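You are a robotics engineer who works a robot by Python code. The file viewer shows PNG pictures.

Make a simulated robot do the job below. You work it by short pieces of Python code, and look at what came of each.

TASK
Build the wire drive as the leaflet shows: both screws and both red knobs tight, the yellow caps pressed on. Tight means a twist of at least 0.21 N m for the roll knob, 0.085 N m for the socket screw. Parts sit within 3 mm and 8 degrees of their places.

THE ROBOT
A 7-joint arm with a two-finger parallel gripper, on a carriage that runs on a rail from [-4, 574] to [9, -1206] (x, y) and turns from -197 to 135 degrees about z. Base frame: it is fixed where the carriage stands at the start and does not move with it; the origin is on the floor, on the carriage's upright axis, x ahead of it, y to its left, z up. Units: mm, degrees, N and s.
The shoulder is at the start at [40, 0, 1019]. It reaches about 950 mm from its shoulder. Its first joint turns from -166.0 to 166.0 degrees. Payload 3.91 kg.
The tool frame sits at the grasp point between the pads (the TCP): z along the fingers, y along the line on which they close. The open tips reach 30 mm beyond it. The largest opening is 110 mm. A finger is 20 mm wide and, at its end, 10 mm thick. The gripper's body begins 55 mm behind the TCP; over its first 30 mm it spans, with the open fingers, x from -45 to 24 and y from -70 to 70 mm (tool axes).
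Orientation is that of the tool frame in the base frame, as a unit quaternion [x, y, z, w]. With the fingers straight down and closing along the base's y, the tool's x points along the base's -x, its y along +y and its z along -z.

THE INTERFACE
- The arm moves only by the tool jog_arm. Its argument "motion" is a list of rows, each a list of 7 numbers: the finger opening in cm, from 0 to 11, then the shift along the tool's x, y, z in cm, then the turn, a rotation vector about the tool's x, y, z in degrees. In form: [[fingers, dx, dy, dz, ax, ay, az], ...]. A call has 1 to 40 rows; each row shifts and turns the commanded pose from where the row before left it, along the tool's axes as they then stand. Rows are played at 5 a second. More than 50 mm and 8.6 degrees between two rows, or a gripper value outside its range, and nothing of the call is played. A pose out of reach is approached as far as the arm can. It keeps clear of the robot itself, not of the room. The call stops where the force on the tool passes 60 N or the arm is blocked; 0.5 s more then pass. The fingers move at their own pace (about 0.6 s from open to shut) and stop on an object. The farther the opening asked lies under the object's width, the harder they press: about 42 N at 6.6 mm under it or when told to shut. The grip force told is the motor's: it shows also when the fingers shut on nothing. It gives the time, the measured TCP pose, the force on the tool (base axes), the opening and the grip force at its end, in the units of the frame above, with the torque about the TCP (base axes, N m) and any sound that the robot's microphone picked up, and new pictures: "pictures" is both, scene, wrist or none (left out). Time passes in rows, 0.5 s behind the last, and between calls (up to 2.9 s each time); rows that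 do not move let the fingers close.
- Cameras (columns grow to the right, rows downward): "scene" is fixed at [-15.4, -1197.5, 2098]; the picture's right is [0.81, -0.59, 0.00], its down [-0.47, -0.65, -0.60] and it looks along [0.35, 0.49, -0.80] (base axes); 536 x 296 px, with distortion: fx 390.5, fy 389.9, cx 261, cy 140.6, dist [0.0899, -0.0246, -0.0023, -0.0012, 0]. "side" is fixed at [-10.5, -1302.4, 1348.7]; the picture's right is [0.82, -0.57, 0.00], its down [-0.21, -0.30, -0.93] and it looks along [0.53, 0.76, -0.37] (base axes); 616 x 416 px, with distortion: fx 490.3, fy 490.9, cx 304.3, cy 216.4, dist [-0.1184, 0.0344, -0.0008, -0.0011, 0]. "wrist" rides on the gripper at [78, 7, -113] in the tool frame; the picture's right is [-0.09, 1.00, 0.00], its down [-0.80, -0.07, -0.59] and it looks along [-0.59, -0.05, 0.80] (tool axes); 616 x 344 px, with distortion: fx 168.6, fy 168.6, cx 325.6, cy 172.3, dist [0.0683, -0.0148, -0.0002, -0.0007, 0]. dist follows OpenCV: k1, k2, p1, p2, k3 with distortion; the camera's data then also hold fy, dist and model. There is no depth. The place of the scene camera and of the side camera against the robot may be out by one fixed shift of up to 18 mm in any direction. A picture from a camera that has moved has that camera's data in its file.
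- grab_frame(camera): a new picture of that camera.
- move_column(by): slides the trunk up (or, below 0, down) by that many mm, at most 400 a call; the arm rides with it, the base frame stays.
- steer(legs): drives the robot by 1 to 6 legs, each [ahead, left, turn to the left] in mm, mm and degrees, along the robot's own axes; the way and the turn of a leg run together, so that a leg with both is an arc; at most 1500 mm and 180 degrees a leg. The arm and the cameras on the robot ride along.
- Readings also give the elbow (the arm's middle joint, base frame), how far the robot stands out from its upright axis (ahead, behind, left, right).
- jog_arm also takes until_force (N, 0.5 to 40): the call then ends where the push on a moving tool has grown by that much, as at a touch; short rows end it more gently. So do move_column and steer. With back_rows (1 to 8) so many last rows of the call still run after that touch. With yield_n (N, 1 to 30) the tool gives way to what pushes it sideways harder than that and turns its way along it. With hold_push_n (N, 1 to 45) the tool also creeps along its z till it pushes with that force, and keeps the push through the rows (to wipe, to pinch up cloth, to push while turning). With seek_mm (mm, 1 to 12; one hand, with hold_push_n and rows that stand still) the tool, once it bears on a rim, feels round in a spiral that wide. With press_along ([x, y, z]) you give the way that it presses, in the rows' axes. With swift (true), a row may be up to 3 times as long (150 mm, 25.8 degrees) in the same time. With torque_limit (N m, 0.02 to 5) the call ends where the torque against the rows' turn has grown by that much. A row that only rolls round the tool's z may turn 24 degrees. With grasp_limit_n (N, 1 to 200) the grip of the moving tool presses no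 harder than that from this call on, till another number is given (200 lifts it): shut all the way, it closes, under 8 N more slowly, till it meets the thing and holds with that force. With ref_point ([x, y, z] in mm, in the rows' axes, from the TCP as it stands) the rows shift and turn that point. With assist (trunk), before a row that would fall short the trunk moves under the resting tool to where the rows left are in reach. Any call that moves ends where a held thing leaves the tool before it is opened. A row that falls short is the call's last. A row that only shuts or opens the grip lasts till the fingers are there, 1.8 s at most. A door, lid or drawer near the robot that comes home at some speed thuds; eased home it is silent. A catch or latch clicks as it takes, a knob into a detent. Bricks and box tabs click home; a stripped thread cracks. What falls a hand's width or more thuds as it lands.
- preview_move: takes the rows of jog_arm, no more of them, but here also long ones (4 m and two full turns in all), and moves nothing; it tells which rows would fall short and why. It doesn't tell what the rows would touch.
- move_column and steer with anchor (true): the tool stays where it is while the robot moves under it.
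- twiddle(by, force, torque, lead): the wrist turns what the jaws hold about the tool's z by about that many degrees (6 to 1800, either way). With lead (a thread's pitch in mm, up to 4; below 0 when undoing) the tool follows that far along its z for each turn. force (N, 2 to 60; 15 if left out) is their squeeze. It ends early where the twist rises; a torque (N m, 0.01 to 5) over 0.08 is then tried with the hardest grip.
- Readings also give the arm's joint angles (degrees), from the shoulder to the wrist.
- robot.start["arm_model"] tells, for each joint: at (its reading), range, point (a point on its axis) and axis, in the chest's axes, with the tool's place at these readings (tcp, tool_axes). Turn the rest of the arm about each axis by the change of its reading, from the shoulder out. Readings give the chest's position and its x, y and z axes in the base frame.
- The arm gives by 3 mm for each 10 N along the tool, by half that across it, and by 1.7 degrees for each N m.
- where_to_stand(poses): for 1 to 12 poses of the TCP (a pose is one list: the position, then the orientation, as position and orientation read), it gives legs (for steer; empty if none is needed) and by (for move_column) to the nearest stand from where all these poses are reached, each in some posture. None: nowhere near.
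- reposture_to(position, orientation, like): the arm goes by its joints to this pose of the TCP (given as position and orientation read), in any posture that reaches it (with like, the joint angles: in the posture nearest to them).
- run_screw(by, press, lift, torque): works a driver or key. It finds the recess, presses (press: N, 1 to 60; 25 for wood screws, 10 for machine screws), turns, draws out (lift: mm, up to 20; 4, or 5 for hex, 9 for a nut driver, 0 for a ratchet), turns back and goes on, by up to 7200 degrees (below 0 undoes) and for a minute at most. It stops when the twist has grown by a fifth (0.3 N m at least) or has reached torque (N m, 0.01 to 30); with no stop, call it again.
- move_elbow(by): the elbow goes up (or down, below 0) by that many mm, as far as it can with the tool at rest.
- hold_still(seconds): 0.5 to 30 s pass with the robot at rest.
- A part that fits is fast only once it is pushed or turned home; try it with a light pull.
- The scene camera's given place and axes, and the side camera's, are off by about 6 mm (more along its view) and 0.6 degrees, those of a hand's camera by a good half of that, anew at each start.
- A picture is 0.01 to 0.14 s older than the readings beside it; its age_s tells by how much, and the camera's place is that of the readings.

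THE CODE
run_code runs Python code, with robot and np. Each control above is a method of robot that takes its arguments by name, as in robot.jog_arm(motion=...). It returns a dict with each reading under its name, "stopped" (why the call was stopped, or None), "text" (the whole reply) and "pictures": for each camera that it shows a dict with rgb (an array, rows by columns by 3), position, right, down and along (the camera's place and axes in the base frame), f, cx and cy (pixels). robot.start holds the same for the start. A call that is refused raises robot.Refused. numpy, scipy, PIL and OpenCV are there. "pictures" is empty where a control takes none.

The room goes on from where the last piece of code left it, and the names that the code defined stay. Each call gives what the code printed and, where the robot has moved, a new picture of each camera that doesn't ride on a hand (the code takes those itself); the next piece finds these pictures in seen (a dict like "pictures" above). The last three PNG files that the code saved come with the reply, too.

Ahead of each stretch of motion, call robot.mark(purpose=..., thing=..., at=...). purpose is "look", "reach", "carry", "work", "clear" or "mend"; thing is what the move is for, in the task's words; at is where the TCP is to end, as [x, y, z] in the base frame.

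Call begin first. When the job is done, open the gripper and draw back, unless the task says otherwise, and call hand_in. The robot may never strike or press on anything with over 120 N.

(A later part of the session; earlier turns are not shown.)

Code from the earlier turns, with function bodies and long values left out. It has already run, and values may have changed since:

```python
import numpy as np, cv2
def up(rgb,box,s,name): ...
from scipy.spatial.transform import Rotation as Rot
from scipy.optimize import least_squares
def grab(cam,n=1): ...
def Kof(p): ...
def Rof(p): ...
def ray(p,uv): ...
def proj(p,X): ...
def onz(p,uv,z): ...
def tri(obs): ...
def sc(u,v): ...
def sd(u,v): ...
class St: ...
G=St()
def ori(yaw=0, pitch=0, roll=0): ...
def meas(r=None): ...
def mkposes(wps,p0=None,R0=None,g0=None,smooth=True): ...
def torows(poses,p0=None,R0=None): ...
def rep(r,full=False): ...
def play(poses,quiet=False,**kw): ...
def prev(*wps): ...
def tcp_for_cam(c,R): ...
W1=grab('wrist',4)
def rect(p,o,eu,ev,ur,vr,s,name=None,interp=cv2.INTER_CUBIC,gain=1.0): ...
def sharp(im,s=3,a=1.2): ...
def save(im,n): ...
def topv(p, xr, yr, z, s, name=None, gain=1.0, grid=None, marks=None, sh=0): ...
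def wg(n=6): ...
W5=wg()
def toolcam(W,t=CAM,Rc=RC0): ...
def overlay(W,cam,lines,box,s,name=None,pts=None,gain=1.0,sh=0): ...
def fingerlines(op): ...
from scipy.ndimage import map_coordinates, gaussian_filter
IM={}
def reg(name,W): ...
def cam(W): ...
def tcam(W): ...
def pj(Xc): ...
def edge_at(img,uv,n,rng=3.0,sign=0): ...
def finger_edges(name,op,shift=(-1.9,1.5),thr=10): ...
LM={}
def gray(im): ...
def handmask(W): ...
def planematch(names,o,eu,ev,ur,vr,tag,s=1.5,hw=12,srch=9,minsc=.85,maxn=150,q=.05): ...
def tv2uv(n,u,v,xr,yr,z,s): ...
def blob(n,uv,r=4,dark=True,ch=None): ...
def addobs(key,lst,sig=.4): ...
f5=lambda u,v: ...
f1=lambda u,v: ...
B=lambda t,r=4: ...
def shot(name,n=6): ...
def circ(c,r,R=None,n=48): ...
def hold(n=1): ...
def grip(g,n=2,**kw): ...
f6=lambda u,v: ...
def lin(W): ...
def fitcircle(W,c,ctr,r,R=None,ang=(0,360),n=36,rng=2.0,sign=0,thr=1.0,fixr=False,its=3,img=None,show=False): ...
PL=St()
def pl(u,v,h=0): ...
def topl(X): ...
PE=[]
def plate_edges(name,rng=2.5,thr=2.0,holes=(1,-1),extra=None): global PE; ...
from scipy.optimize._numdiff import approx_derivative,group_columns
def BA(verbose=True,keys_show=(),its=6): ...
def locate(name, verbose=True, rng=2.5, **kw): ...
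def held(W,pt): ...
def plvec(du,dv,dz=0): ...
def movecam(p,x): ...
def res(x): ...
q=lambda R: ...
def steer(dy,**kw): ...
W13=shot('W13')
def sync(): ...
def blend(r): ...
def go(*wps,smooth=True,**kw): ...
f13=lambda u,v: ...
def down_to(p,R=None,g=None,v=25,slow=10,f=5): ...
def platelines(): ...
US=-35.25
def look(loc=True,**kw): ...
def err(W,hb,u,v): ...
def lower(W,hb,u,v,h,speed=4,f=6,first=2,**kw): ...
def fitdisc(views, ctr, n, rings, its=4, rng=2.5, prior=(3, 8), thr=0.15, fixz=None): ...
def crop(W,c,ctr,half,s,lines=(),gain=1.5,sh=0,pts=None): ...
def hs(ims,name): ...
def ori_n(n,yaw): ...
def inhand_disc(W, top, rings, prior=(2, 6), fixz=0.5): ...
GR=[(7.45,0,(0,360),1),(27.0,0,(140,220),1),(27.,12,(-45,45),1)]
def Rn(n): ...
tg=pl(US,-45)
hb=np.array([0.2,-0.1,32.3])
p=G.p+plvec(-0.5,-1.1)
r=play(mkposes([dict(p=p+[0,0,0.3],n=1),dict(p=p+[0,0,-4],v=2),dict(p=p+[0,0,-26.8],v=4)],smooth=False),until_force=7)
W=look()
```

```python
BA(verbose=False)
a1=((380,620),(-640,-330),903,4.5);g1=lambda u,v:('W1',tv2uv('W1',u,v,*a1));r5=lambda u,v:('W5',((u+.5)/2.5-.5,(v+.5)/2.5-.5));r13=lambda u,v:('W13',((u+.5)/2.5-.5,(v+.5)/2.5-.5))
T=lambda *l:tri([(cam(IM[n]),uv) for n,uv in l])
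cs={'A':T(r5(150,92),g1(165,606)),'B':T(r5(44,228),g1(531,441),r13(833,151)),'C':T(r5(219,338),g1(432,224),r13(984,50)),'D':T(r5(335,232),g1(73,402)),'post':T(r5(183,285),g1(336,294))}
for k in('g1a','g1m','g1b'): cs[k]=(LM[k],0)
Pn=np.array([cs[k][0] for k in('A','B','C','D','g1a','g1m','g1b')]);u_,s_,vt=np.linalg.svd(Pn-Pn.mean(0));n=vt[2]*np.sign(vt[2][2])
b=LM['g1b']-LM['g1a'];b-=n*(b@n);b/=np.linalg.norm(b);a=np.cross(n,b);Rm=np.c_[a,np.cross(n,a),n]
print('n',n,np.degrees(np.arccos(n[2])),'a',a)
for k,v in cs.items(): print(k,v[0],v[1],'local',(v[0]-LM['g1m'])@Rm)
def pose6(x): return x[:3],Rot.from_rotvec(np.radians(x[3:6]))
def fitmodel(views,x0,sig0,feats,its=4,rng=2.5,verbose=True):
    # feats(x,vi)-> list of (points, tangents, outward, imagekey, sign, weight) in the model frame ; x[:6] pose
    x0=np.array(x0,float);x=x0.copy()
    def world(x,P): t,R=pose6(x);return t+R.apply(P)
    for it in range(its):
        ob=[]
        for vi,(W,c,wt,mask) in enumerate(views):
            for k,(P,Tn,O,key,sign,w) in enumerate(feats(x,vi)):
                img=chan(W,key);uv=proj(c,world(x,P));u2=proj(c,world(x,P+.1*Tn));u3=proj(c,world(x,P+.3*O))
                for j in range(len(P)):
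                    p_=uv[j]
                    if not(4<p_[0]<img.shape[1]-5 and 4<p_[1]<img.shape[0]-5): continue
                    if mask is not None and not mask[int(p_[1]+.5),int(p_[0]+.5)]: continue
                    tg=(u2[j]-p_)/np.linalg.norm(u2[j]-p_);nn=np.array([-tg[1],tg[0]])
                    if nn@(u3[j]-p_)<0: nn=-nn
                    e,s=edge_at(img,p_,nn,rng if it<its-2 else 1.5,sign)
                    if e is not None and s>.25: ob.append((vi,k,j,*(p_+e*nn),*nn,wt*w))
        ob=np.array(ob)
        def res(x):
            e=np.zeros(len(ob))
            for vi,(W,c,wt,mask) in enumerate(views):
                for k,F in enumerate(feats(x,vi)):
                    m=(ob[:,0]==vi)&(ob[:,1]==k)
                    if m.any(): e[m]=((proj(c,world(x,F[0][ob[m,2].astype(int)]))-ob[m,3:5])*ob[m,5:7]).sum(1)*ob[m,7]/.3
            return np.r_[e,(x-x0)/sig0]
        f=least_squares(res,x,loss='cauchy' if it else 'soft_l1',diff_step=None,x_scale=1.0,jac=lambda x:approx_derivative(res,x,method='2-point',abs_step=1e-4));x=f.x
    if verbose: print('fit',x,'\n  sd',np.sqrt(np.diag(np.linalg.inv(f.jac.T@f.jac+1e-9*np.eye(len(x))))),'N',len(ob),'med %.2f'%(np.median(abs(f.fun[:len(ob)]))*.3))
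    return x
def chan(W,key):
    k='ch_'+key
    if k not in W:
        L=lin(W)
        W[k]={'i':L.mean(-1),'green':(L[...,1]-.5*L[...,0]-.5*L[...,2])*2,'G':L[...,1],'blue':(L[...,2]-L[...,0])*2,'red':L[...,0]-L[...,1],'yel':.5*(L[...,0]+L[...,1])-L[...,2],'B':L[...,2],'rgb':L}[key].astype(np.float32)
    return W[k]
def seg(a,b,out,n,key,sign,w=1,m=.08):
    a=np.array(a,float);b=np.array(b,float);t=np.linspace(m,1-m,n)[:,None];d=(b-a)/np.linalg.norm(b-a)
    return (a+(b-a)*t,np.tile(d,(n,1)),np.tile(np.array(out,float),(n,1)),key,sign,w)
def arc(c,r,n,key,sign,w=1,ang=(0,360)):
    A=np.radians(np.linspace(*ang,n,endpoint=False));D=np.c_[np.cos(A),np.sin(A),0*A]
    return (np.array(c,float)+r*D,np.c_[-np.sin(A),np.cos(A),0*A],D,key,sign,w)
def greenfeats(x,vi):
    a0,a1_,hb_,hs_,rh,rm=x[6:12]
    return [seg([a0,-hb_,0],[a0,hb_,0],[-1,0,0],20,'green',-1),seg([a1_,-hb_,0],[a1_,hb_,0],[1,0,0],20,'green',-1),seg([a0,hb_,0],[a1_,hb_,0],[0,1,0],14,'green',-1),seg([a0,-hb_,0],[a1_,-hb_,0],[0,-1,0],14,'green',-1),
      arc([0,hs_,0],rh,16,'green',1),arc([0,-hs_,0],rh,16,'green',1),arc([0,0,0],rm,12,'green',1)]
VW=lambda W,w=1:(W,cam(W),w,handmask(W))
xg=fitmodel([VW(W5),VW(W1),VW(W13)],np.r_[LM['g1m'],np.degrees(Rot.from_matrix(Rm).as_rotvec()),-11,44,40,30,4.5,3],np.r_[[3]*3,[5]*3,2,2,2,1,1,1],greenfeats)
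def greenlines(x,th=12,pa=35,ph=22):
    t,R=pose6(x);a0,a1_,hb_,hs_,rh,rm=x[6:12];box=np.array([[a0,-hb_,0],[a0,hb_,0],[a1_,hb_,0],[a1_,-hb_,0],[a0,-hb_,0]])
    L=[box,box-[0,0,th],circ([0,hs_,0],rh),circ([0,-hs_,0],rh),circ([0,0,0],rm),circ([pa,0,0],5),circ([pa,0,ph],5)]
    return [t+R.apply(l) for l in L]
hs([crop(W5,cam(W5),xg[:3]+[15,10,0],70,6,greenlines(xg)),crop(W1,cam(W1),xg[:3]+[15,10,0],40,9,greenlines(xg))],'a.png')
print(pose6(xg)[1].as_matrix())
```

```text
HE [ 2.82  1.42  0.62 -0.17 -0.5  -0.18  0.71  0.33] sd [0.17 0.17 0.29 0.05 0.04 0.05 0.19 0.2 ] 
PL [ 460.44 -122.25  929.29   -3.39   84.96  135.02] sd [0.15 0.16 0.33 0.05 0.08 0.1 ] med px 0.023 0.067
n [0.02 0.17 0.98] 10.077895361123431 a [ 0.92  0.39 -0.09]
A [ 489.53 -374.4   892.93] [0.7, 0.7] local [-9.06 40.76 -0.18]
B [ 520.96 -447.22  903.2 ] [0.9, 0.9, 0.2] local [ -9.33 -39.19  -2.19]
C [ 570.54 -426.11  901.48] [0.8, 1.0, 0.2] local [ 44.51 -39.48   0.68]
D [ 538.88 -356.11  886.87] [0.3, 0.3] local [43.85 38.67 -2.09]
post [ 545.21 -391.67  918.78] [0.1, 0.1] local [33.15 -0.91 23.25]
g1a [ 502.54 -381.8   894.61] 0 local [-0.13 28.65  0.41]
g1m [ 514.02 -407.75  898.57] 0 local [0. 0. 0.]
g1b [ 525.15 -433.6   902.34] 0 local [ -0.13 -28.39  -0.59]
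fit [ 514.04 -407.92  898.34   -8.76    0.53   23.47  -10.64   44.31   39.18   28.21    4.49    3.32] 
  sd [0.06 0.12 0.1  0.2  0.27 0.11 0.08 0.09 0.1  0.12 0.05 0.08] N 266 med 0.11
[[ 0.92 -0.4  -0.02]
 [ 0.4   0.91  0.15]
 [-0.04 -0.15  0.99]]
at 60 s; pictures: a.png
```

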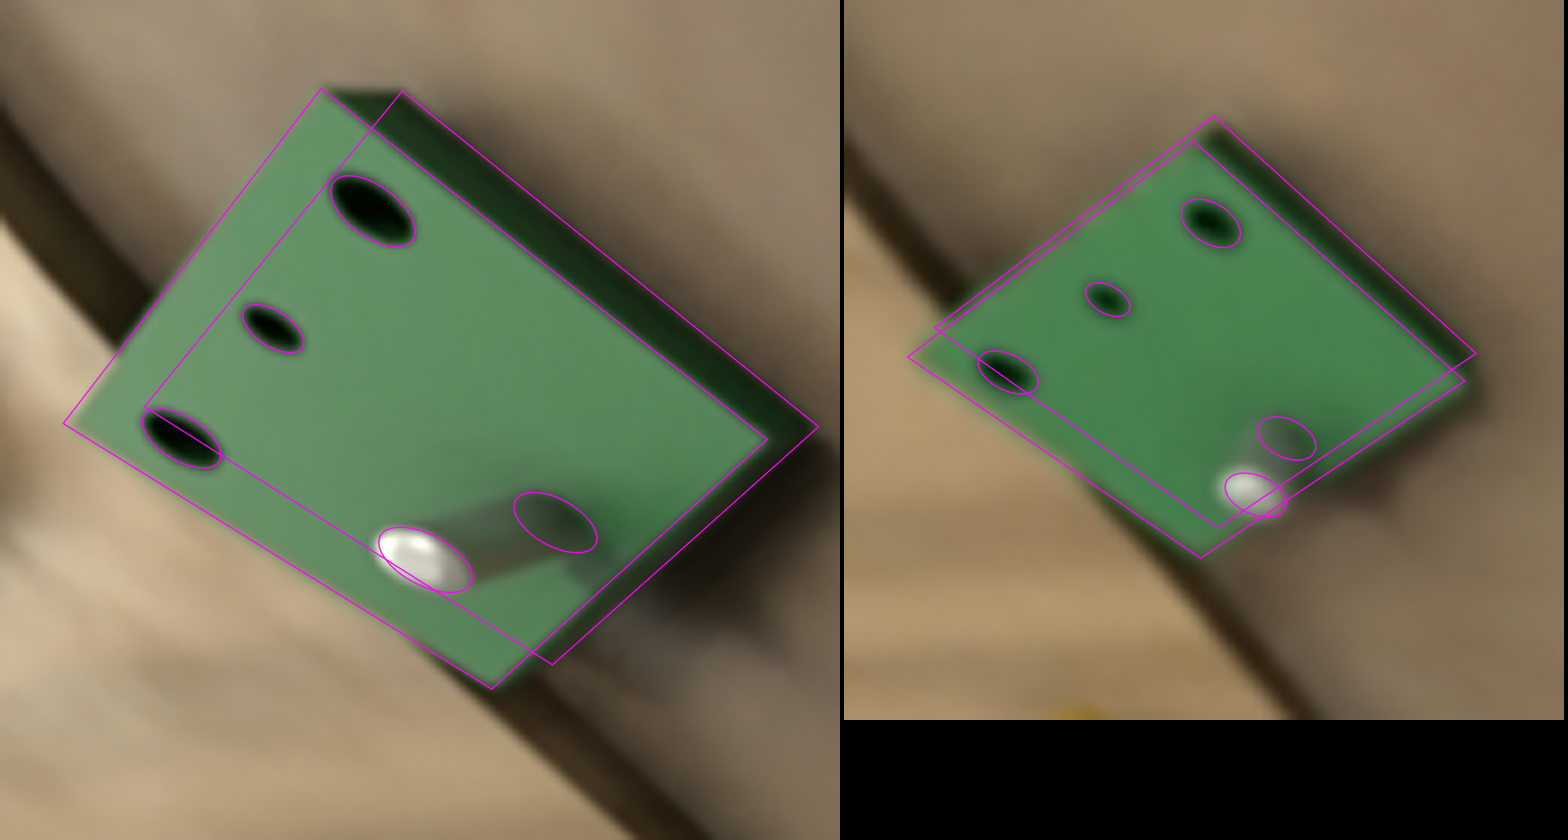

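```python
tg_,Rg_=pose6(xg);ng=Rg_.apply([0,0,1.]);post=tg_+Rg_.apply([34,0,0]);Rt=Rg_*ori(-90);pg=post+ng*33
robot.mark(purpose='clear',thing='black gear',at=[422,-165,1005])
r=grip(6.0,1);p=G.p.copy()
robot.mark(purpose='reach',thing='green arm',at=[round(v) for v in pg])
r=go(dict(p=[p[0],p[1],1003],v=22),dict(p=[450,-230,1020],R=ori(-84),g=4.5),dict(p=pg+ng*65+[-8,15,0],R=Rt,g=2.8),dict(p=pg+ng*32,v=18))
W=look(False);Wg1=W
def greenfeats2(x,vi): return greenfeats(x,vi)
xg=fitmodel([VW(W),VW(W5,.4),VW(W1,.4),VW(W13,.4)],xg,np.r_[[3]*3,[5]*3,2,2,2,1,1,1],greenfeats)
overlay(W,cam(W),greenlines(xg,pa=34,ph=24),(230,70,420,200),7,'a.png',gain=1.5);
```

```text
t 61.7 pos [ 420.9 -166.9  960.7] cmd-err [-1.54 -1.53 -0.1 ] rot-err [ 0.08 -0.08  0.  ] F [0.6, -0.1, 0.1] T [0.03, 0.02, 0.02] open 59.7 grip 0.0 stopped None
   J [-46.1, 12.1, -36.5, 123.6, 9.9, 46.8, 94.2] trunk [-464.0, 126.0]
   > mean force: [-0.11, -0.11, 0.04]
   > joints allow a turn about the tool's z of: [130.0, -280.0]
t 64.6 pos [ 545.  -385.5  960.8] cmd-err [ 1.18 -0.78 -0.44] rot-err [ 0.36 -0.05  0.07] F [-0.4, 0.4, 0.0] T [-0.01, 0.0, -0.02] open 27.9 grip 0.1 stopped None
   J [-15.6, 29.4, -35.9, 101.3, 11.7, 51.2, 43.9] trunk [-464.0, 126.0]
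   > joints allow a turn about the tool's z of: [170.0, -270.0]
fit [ 513.77 -407.58  898.64   -8.03    1.04   23.44  -10.63   44.14   39.53   28.7     4.55    3.27] 
  sd [0.1  0.13 0.17 0.33 0.42 0.16 0.16 0.15 0.1  0.14 0.09 0.16] N 343 med 0.10
at 65 s; pictures: scene, side, a.png
```

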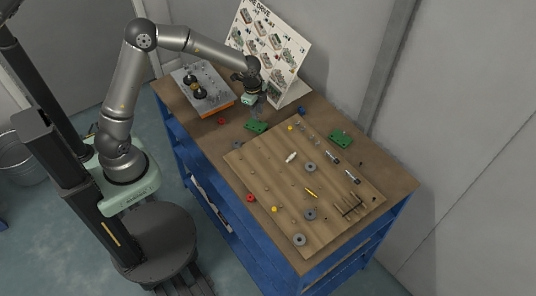

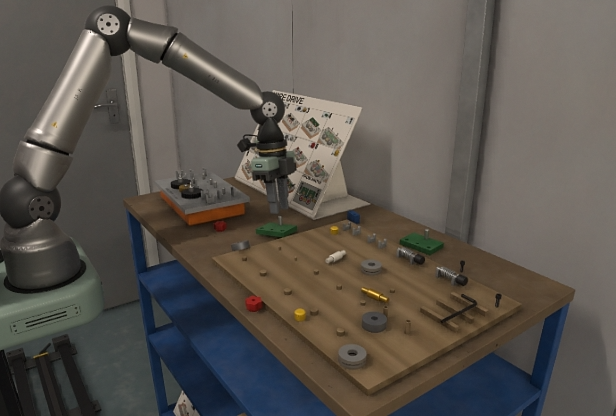

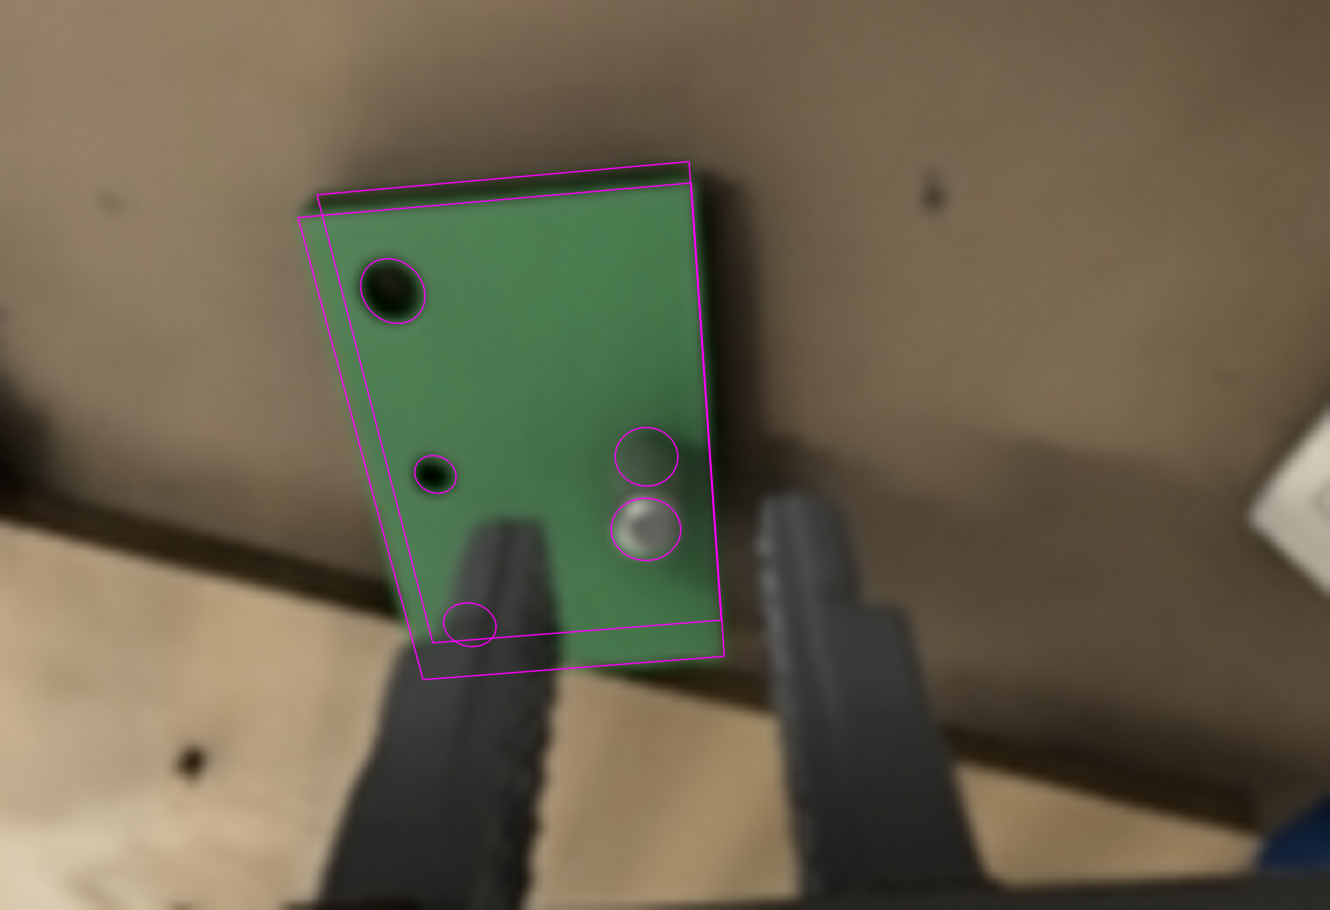

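```python
tg_,Rg_=pose6(xg);ng=Rg_.apply([0,0,1.]);post=tg_+Rg_.apply([34,0,0]);pg=post+ng*33;Rt=Rg_*ori(-90)
def rel(W,p,R=None):
    # commanded pose that brings the true tool to p,R
    return G.p+(np.array(p)-W['P']),(G.R if R is None else R*W['Rr'].inv()*G.R)
p_,R_=rel(W,pg,Rt)
r=down_to(p_,R_,v=12,slow=9,g=2.4)
if not r['stopped']: r=grip(0,3,grasp_limit_n=200)
W=look(False)
def toolview(W): return (W,tcam(W),1,handmask(W))
Rin=ori(-90).inv();xin=np.r_[Rin.apply([-34,0,-33]),np.degrees(Rin.as_rotvec()),xg[6:]]
def fitheld(W,x0,feats,sig=(2,2,1,3,3,3),shape=.1,**kw):
    # fit in the part's nominal frame so that angles stay small
    t0,R0=pose6(x0);c=tcam(W);c2=dict(c);c2.update(position=R0.inv().apply(c['position']-t0),right=R0.inv().apply(c['right']),down=R0.inv().apply(c['down']),along=R0.inv().apply(c['along']))
    y=fitmodel([(W,c2,1,kw.pop('mask',None) if 'mask' in kw else handmask(W))],np.r_[np.zeros(6),x0[6:]],np.r_[sig,[shape]*(len(x0)-6)],feats,**kw)
    t,R=pose6(y);return np.r_[t0+R0.apply(t),np.degrees((R0*R).as_rotvec()),y[6:]]
xin=fitheld(W,xin,greenfeats);print(xin)
overlay(W,tcam(W),greenlines(xin,pa=34,ph=24),(230,70,420,200),7,'a.png',gain=1.5);
```

```text
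t 66.5 pos [ 543.3 -389.4  930.4] cmd-err [0.06 0.21 0.18] rot-err [-0.24 -0.13  0.19] F [-0.6, -0.9, 0.2] T [-0.03, -0.02, -0.02] open 24.6 grip 0.0 stopped None
   J [-14.0, 31.9, -34.6, 102.7, 13.1, 48.0, 42.6] trunk [-464.0, 126.0]
   > joints allow a turn about the tool's z of: [170.0, -270.0]
t 67.4 pos [ 543.4 -389.5  930.5] cmd-err [0.16 0.11 0.28] rot-err [-0.08 -0.1   0.19] F [0.1, 0.4, -0.6] T [0.06, 0.0, 0.01] open 9.0 grip 42.2 stopped None
   J [-13.9, 31.9, -34.6, 102.7, 13.2, 48.0, 42.4] trunk [-464.0, 126.0]
   > mean force: [0.1, -0.25, 0.37]
   > joints allow a turn about the tool's z of: [170.0, -270.0]
fit [ -0.3    1.31   0.01   0.15  -0.55  -0.47 -10.45  44.15  39.51  28.72   4.57   3.35] 
  sd [0.16 0.21 0.43 0.74 1.43 0.32 0.2  0.1  0.09 0.09 0.06 0.12] N 60 med 0.08
[  1.31 -34.3   32.99 126.56 127.6   -0.78 -10.45  44.15  39.51  28.72   4.57   3.35]
at 67 s; pictures: scene, side, a.png
```

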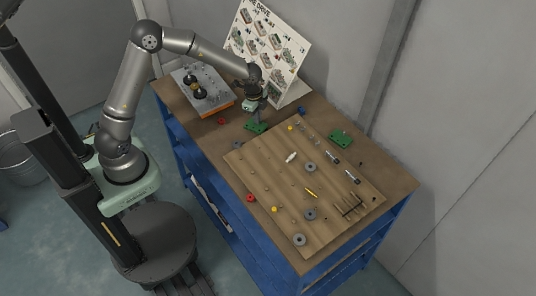

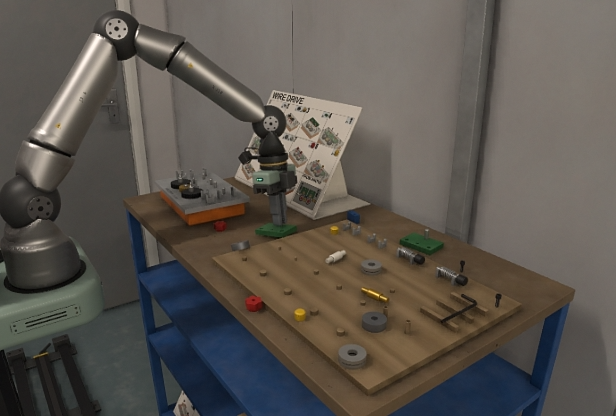

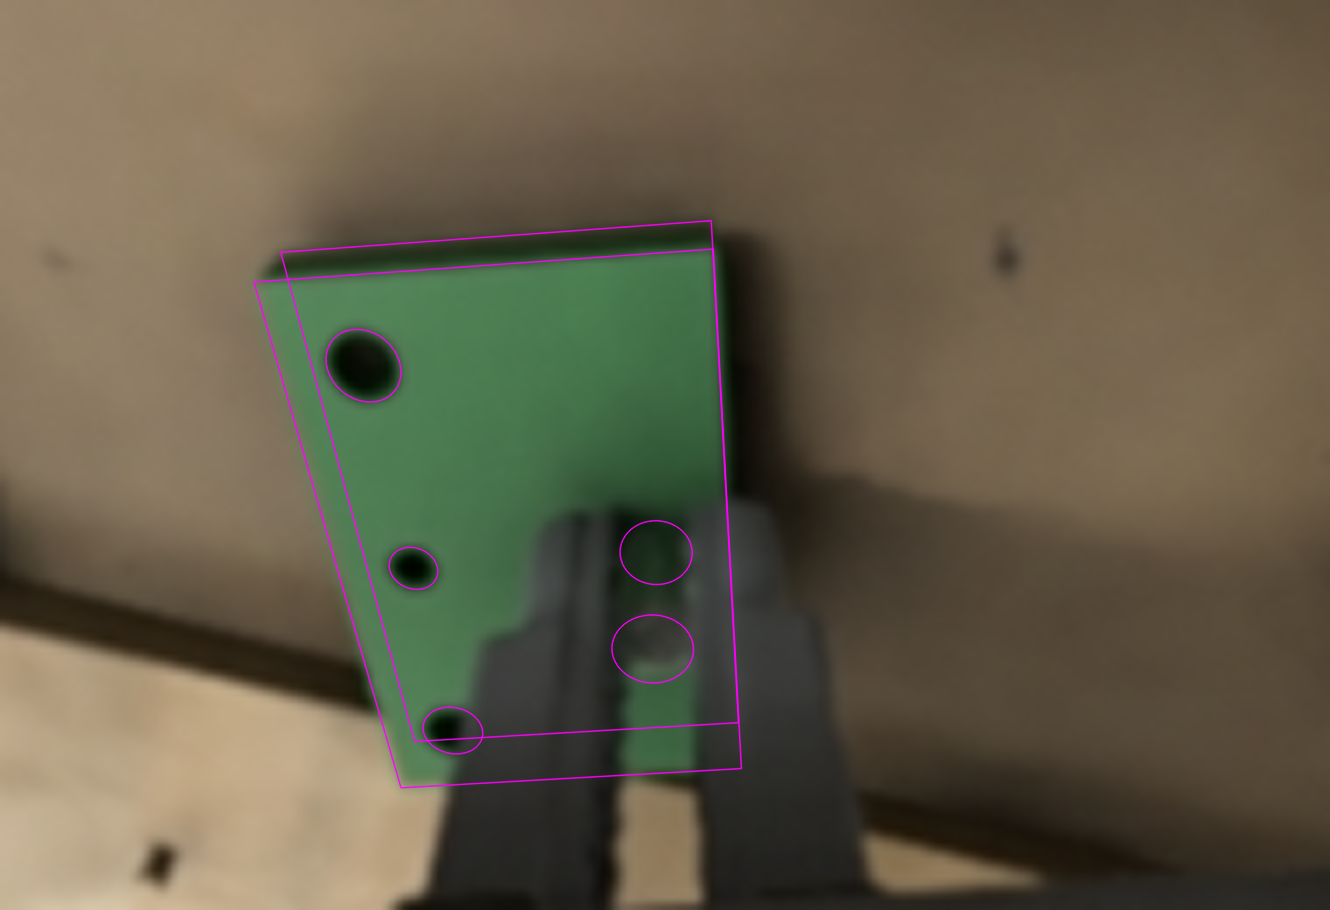

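```python
def Rpl(deg=0): return Rot.from_euler('z',PL.x[3]+deg,degrees=True)
def tool_for(xin,pos,Rpart):
    t,R=pose6(xin);Rt=Rpart*R.inv();return np.array(pos)-Rt.apply(t),Rt
GT=12
pt,Rt=tool_for(xin,pl(40,45,GT),Rpl(180));Rt0=ori(PL.x[3]+90)
robot.mark(purpose='carry',thing='green arm',at=[round(v) for v in pt])
p=G.p.copy()
r=go(dict(p=p+[0,4,35],v=15),dict(p=[525,-335,1025],R=ori(-35),w=8),dict(p=[490,-170,1030],R=ori(50),w=8),dict(p=[pt[0],pt[1],1022],R=Rt0,w=8,v=25))
W=look();xin=fitheld(W,xin,greenfeats)
def partpose(W,xin):
    t,R=pose6(xin);pos=topl(held(W,t));Rw=Rpl().inv()*W['Rr']*R;return pos,Rw
pos,Rw=partpose(W,xin);print(pos,np.degrees((Rw*Rot.from_euler('z',180,degrees=True)).as_rotvec()))
pins=lambda:[circ(pl(40,v,h),4) for v in(-73.7,-16.3,16.3,73.7) for h in(0,15)]
hs([overlay(W,tcam(W),greenlines(xin,pa=34,ph=24),(230,0,440,200),4,gain=1.3),overlay(IM['W24'],cam(IM['W24']),pins(),(380,40,480,200),5,gain=1.3)],'a.png')
hs([overlay(W,cam(W),pins(),(230,0,440,200),4,gain=1.3),overlay(IM['W18'],cam(IM['W18']),pins(),(370,90,470,200),6,gain=1.3)],'b.png')
```

```text
t 73.1 pos [ 468.4  -78.  1022. ] cmd-err [-0.12 -1.29  0.  ] rot-err [-0.25 -0.07  0.31] F [-0.2, 0.7, -1.2] T [0.03, 0.02, 0.04] open 9.0 grip 41.4 stopped None
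   J [-23.6, 14.9, -1.5, 105.7, 0.2, 59.5, -64.1] trunk [-464.0, 126.0]
   > joints allow a turn about the tool's z of: [290.0, -110.0]
W27 {(0, 1): 27, (0, -1): 29, (1, 1): 3, ('h', -1): 1}
W27 fix [ 0.29 -0.42 -0.03 -0.03  0.04 -0.  ] med 0.05 true [ 469.6   -78.89 1022.49] true-cmd [ 1.12 -1.75  0.49] [-0.13  0.03  0.18]
fit [ -0.32   0.2    0.14   1.75  -2.75  -1.2  -11.14  44.16  39.5   28.74   4.47   3.35] 
  sd [0.22 0.28 0.56 0.86 2.16 0.37 0.25 0.1  0.1  0.1  0.1  0.09] N 49 med 0.11
[41.22 42.37 60.34] [-2.12  3.29 -1.38]
at 73 s; pictures: scene, side, a.png, b.png
```

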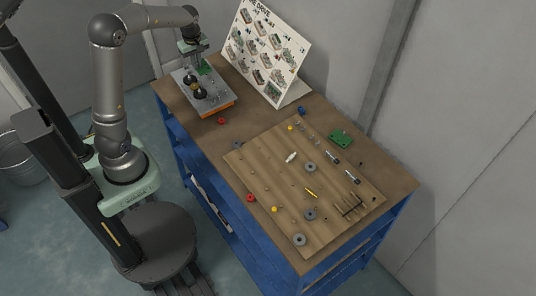

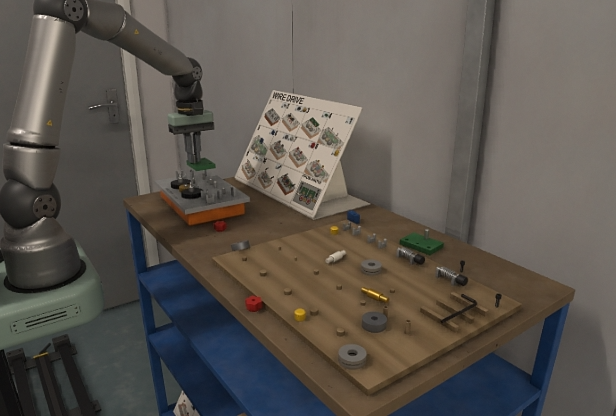

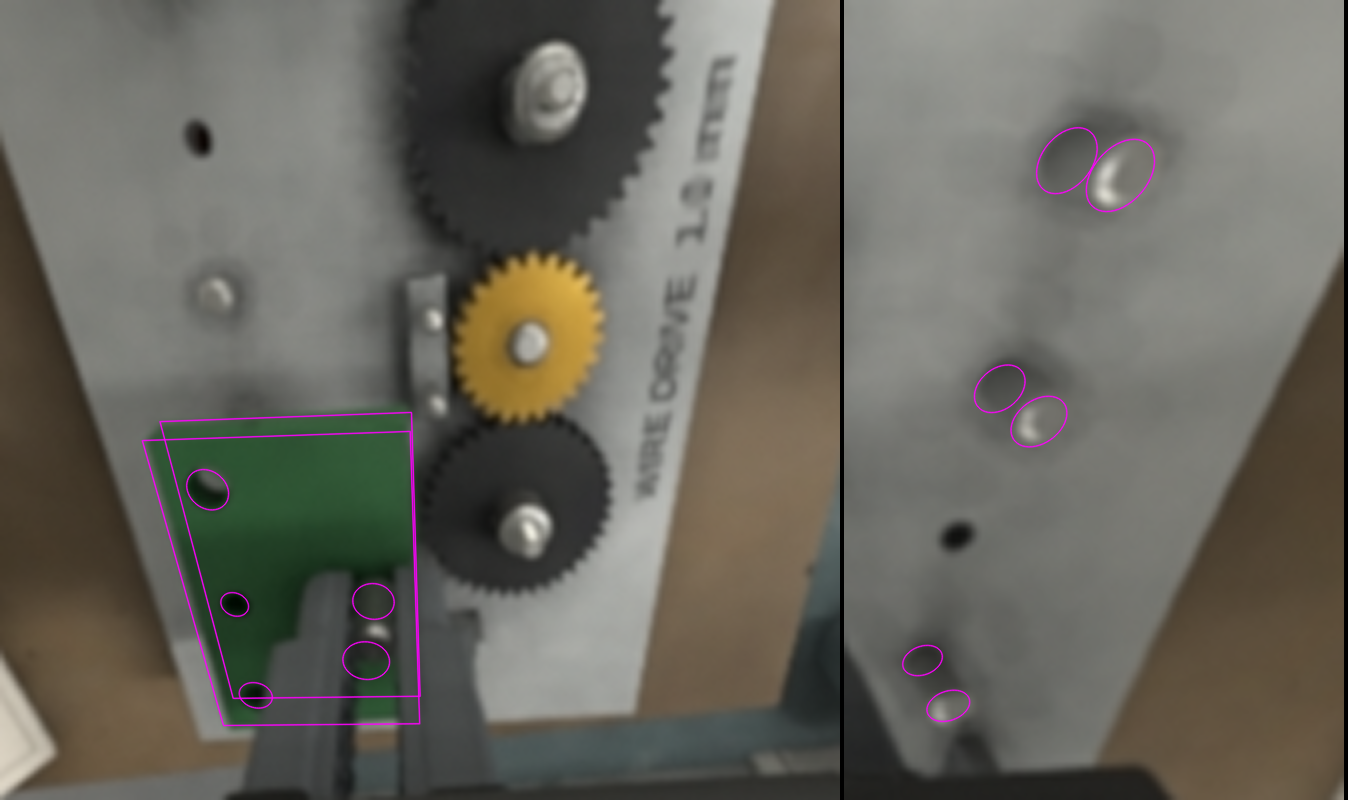

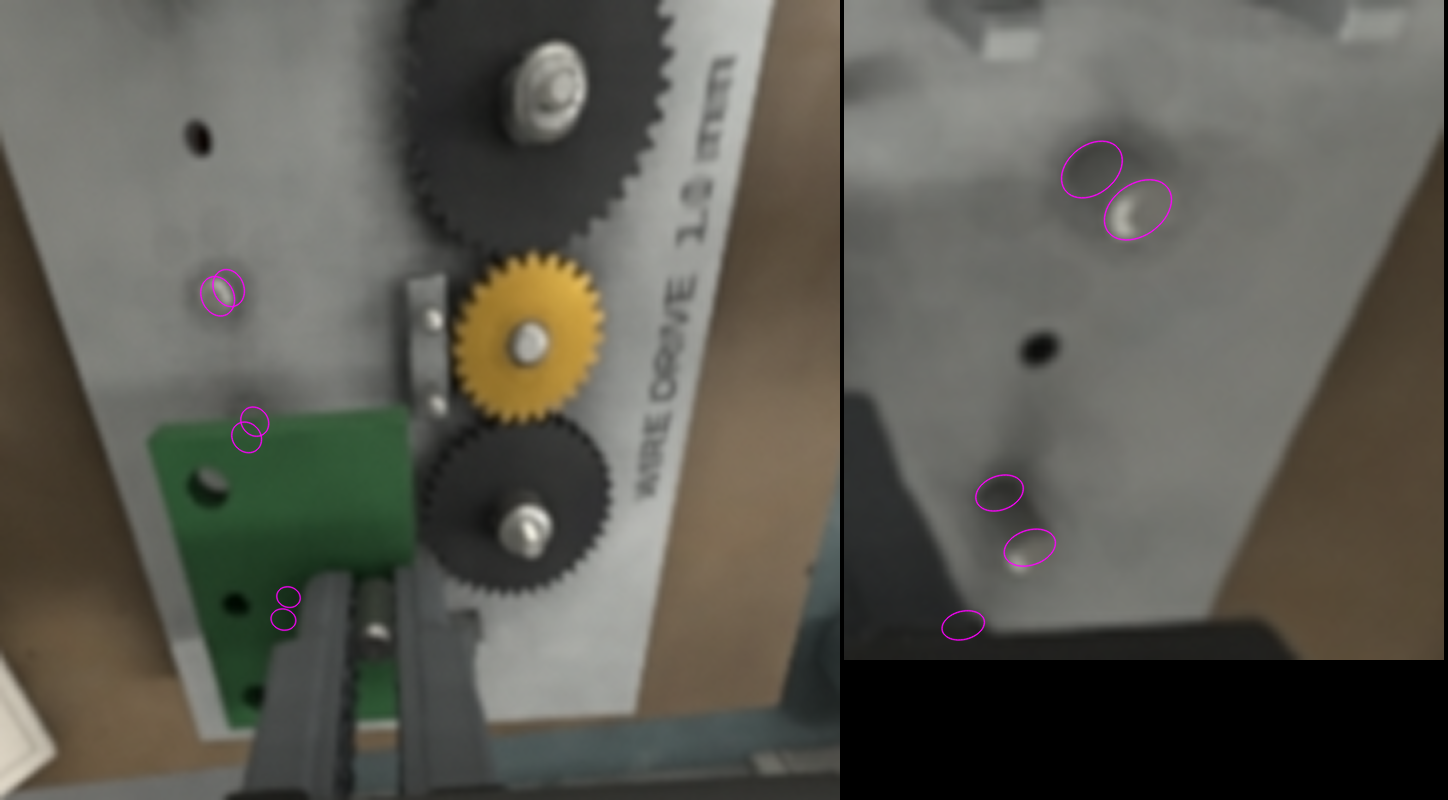

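```python
BA(verbose=['W27','W24','W18','W16'])
def greenheld(x,vi):
    a0,a1_,hb_,hs_,rh,rm=x[6:12];k='i'
    return [seg([a0,-hb_,0],[a0,hb_,0],[-1,0,0],24,k,1),seg([a1_,5,0],[a1_,hb_,0],[1,0,0],12,k,1),seg([a0+3,hb_,-x[12]],[a1_,hb_,-x[12]],[0,1,0],14,k,1),seg([a0,-hb_,0],[a1_,-hb_,0],[0,-1,0],14,k,1),
      arc([0,hs_,0],rh,10,'G',1,ang=(170,330)),arc([0,0,0],rm,14,'G',1,2)]
xin0=np.r_[1.31,-34.3,32.99,126.56,127.6,-0.78,-10.3,44.1,39.3,28.7,4.55,3.3,12]
m=np.full((344,616),255,np.uint8);c_=tcam(W)
def fingermask(W,pad=1.5):
    m=np.full((344,616),255,np.uint8);c=tcam(W);op=W['open']
    for sg in(-1,1):
        for pts_ in ([[x,sg*(op/2+yy),z] for x in(-10-pad,10+pad) for yy in(-pad,10+pad) for z in(30+pad,0)],[[x,sg*(op/2+yy),z] for x in(-10-pad,10+pad) for yy in(-pad,17+pad) for z in(2+pad,-55)]):
            cv2.fillConvexPoly(m,cv2.convexHull(np.round(proj(c,pts_)).astype(np.int32)),0)
    cv2.fillConvexPoly(m,np.array([[190,201],[455,188],[560,344],[100,344]]),0);return m
xin=fitheld(W,xin0,greenheld,sig=(1,1,.5,1,.7,2),shape=.3,mask=fingermask(W))
for xx in(xin0,xin):
    pos,Rw=partpose(W,xx);print(pos,np.degrees((Rw*Rot.from_euler('z',180,degrees=True)).as_rotvec()))
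hs([overlay(W,tcam(W),greenlines(xx,pa=34,ph=24),(260,95,345,190),9,gain=1.8) for xx in(xin0,xin)],'a.png')
```

```text
HE [ 2.85  1.41  0.58 -0.18 -0.5  -0.18  0.69  0.37] sd [0.16 0.17 0.28 0.05 0.04 0.05 0.19 0.19] 
PL [ 460.4  -122.2   929.3    -3.39   84.98  135.03] sd [0.14 0.14 0.32 0.04 0.07 0.1 ] med px 0.023 0.065
W16 [-0.13  0.5  -0.03  0.01  0.01 -0.06] 0 68 true-cmd [-0.01  0.18  0.63] [-0.18  0.15 -0.11]
W18 [-0.11 -0.22 -0.03 -0.02  0.02 -0.05] 0 62 true-cmd [0.63 1.07 1.61] [-0.2   0.13 -0.18]
W24 [-0.26  0.46  0.26  0.02 -0.01  0.01] 0 42 true-cmd [0.44 0.44 0.61] [ 0.09 -0.13  0.03]
W27 [ 0.19 -0.3  -0.01 -0.02  0.   -0.01] 0 61 true-cmd [ 1.01 -1.64  0.5 ] [-0.13 -0.01  0.18]
fit [ -0.05   0.12   0.04  -0.1    0.83  -0.13 -10.39  44.    39.46  28.7    4.55   3.45  12.05] 
  sd [0.15 0.24 0.42 0.59 0.76 0.22 0.11 0.21 0.18 0.2  0.14 0.06 0.31] N 67 med 0.08
[40.84 42.62 60.24] [-0.36  0.5  -0.19]
[40.89 42.5  60.28] [-0.26 -0.33 -0.32]
at 73 s; pictures: a.png
```

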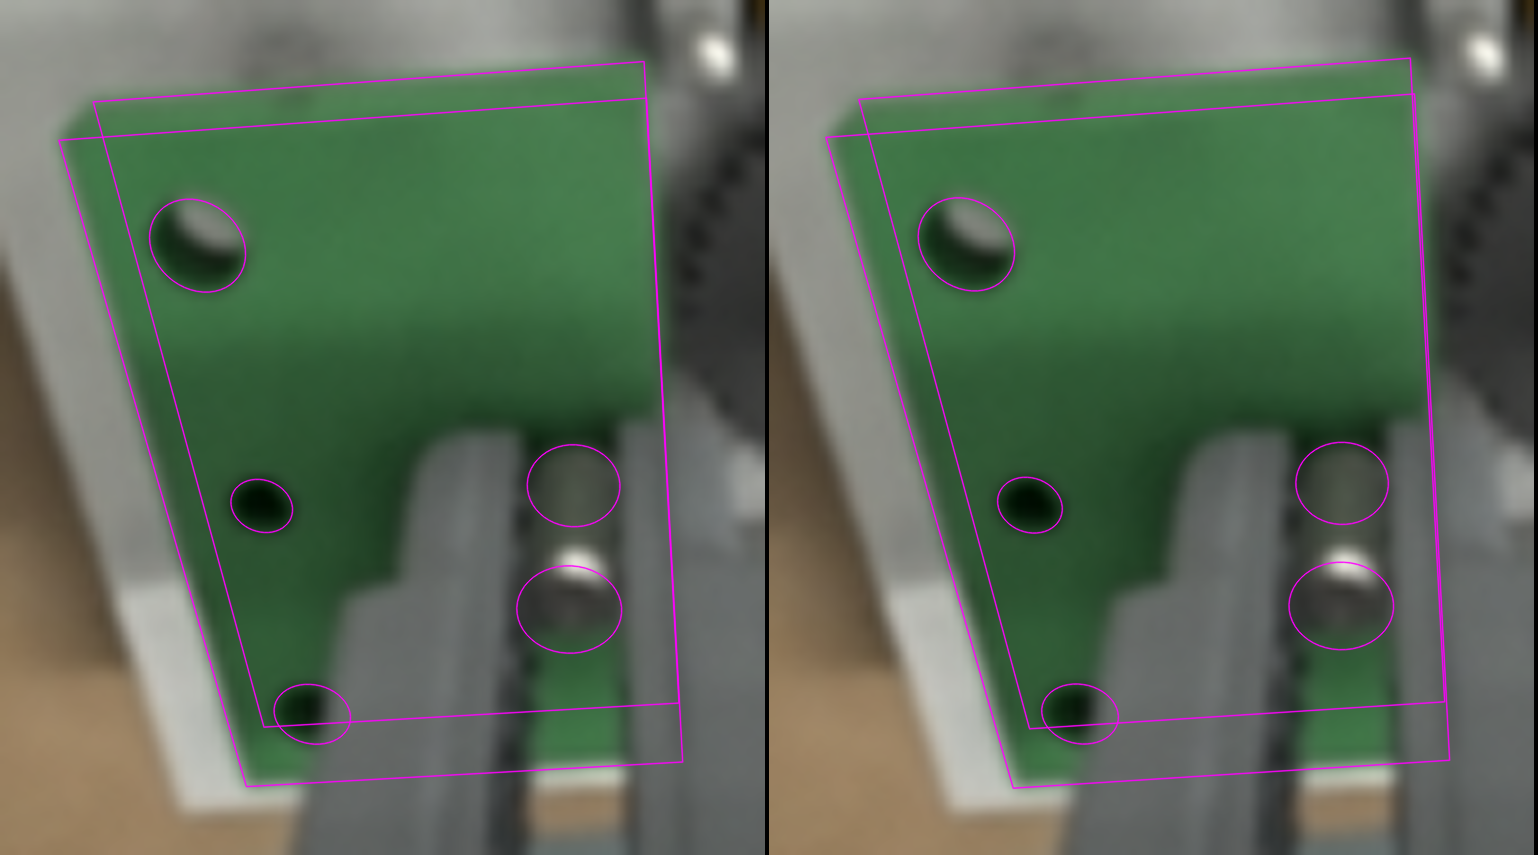

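```python
def align(W,xin,u,v,h,deg,yawonly=True,gain=1.0):
    pos,Rw=partpose(W,xin);e=(Rw*Rot.from_euler('z',-deg,degrees=True)).as_rotvec();print('  part at',pos,'off',pos[:2]-[u,v],'rot',np.degrees(e))
    if yawonly: e=e*[0,0,1]
    dR=Rot.from_rotvec(-Rpl().apply(e));Rt=dR*W['Rr'];tgt=pl(pos[0]+gain*(u-pos[0]),pos[1]+gain*(v-pos[1]),h)
    p,R=rel(W,tgt-Rt.apply(xin[:3]),Rt);return p,R,pos
xin=(xin+xin0)/2
p,R,pos=align(W,xin,40,45,31,180)
r=play(mkposes([dict(p=p+[0,0,16],R=R,v=10),dict(p=p,v=5)],smooth=False),until_force=5)
W=look();p,R,pos=align(W,xin,40,45,31,180)
overlay(W,cam(W),pins(),(230,40,440,200),6,'a.png',gain=1.5);
```

```text
part at [40.86 42.56 60.26] off [ 0.86 -2.44] rot [126.28 128.05  -0.03]
t 74.8 pos [468.7 -74.5 991.3] cmd-err [ 0.94  0.17 -1.44] rot-err [ 0.08 -0.14  0.02] F [0.4, 0.1, -0.5] T [-0.02, 0.0, -0.03] open 9.0 grip 42.5 stopped None
   J [-23.7, 17.0, -1.2, 108.0, 0.2, 55.0, -63.6] trunk [-464.0, 126.0]
   > joints allow a turn about the tool's z of: [290.0, -120.0]
W28 {(0, 1): 26, (0, -1): 26}
W28 fix [-0.08  0.01 -0.03 -0.08  0.01  0.06] med 0.07 true [468.15 -74.5  991.93] true-cmd [ 0.4   0.17 -0.82] [-0.03 -0.03  0.13]
  part at [39.29 46.8  29.69] off [-0.71  1.8 ] rot [126.35 128.07   0.11]
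at 75 s; pictures: scene, side, a.png
```

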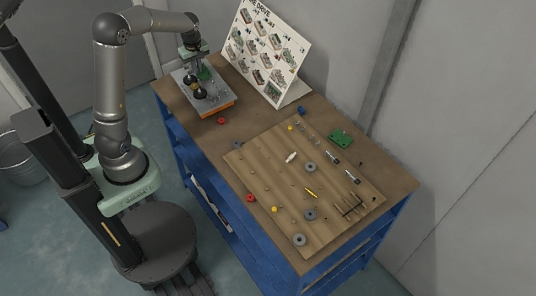

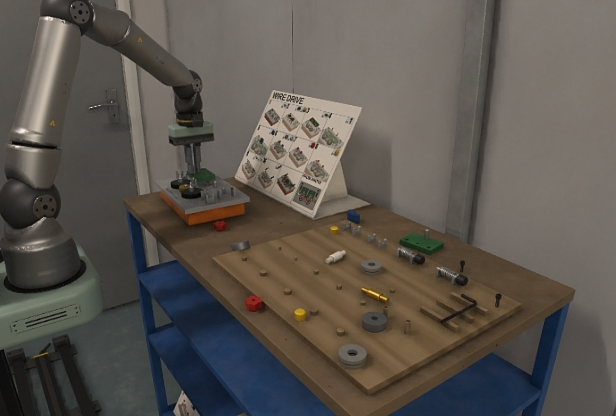

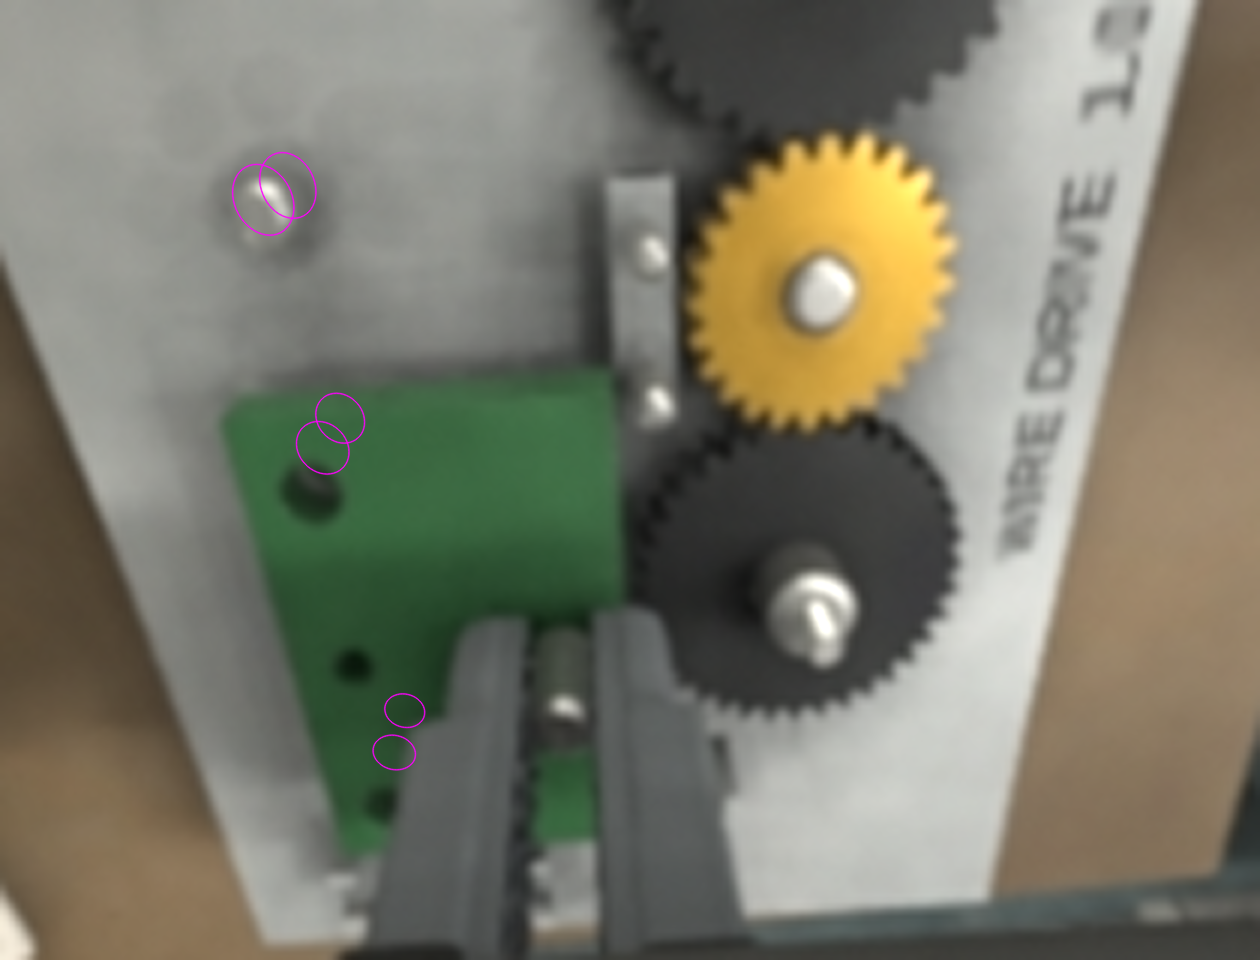

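```python
xin=xin0.copy();xin[:3]=[1.37,-34.32,33.0]
def plrect(W,ur,vr,s,h=0,key=None):
    c=cam(W);eu=plvec(1,0);ev=plvec(0,1)
    return rect(c,pl(0,0,h),-ev,-eu,(-vr[1],-vr[0]),(-ur[1],-ur[0]),s)
TS=3;TU=(-83,-66);TV=(-56,56)
def textimg(W):
    g=gray(plrect(W,TU,TV,TS));return gaussian_filter(g,1.5)-gaussian_filter(g,7)
TXT=(textimg(IM['W21'])+textimg(IM['W22'])+textimg(IM['W23'])+textimg(IM['W27'])+textimg(IM['W12']))/5
def text_obs(name):
    W=IM[name];c=cam(W);g=textimg(W);m=fingermask(W,4);k=0
    for v0 in(38,19,0,-19,-38):
        col=int((TV[1]-v0)*TS);hw=30;T=TXT[8:-8,col-hw:col+hw+1];S=g[:,col-hw-8:col+hw+9];uv=proj(c,[pl(-75,v0+d) for d in(-10,0,10)])
        if not all(6<a<610 and 6<b<338 and m[int(b),int(a)] for a,b in uv): continue
        M=cv2.matchTemplate(S,T,cv2.TM_CCOEFF_NORMED);j,i=np.unravel_index(M.argmax(),M.shape)
        if M[j,i]<.8 or min(i,j)==0 or i==M.shape[1]-1 or j==M.shape[0]-1: continue
        di=.5*(M[j,i-1]-M[j,i+1])/(M[j,i-1]-2*M[j,i]+M[j,i+1]);dj=.5*(M[j-1,i]-M[j+1,i])/(M[j-1,i]-2*M[j,i]+M[j+1,i])
        b=proj(c,pl(-75-(j+dj-8)/TS,v0-(i+di-8)/TS))[0]
        for nn in np.eye(2): PE.append((name,np.zeros(2),np.array([-75.,v0]),b,nn,.15))
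        k+=1
    return k
_pe=plate_edges
def plate_edges(name,**kw):
    _pe(name,**kw);k=text_obs(name)
    if k: print('   text marks',k)
save(np.vstack([np.clip(128+6*t,0,255).astype(np.uint8) for t in [TXT]+[textimg(IM[n]) for n in('W9','W12','W21','W24','W27','W28')]]).repeat(3,0).repeat(3,1),'a.png')
for n in('W9','W10','W11','W12','W21','W22','W23','W24','W27','W28'): plate_edges(n)
BA(verbose=['W9','W11','W27','W28'])
p,R,pos=align(W,xin,40,45,31,180)
```

```text
W9 {(1, 1): 20, (1, -1): 20}
   text marks 5
W10 {(1, 1): 18, (1, -1): 17}
   text marks 5
W11 {(1, 1): 10, (1, -1): 14}
   text marks 5
W12 {(0, 1): 8, (1, 1): 26, (1, -1): 14, ('h', -1): 1}
   text marks 5
W21 {(0, 1): 26, (0, -1): 17, (1, -1): 9, ('h', 1): 1, ('h', -1): 1}
   text marks 5
W22 {(0, 1): 25, (0, -1): 15, ('h', 1): 1, ('h', -1): 1}
   text marks 4
W23 {(0, 1): 25, (0, -1): 15, ('h', 1): 1, ('h', -1): 1}
   text marks 4
W24 {(0, 1): 22, (0, -1): 14, (1, 1): 2, ('h', 1): 1, ('h', -1): 1}
   text marks 4
W27 {(0, 1): 27, (0, -1): 29, (1, 1): 3, ('h', -1): 1}
   text marks 5
W28 {(0, 1): 26, (0, -1): 26}
   text marks 4
HE [ 2.94  1.69  0.5  -0.11 -0.49 -0.14  0.64  0.46] sd [0.15 0.14 0.28 0.04 0.04 0.04 0.19 0.19] 
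PL [ 460.44 -122.13  929.43   -3.42   84.92  135.  ] sd [0.13 0.12 0.29 0.04 0.04 0.07] med px 0.024 0.064
W11 [ 0.09  0.08 -0.34 -0.08 -0.   -0.03] 0 34 true-cmd [ 0.91 -0.36  1.08] [ 0.07  0.13 -0.16]
W27 [ 0.23 -0.06 -0.07 -0.    0.02 -0.02] 0 71 true-cmd [ 1.05 -1.4   0.44] [-0.11  0.01  0.17]
W28 [-0.08 -0.84 -0.14 -0.06  0.02  0.07] 0 60 true-cmd [ 0.4  -0.68 -0.92] [-0.01 -0.02  0.14]
W9 [-0.34  0.97  0.36 -0.01  0.03 -0.04] 0 50 true-cmd [0.16 0.15 0.17] [ 0.12  0.15 -0.16]
  part at [39.27 45.92 29.42] off [-0.73  0.92] rot [-0.25  0.5  -0.17]
at 75 s; pictures: a.png
```

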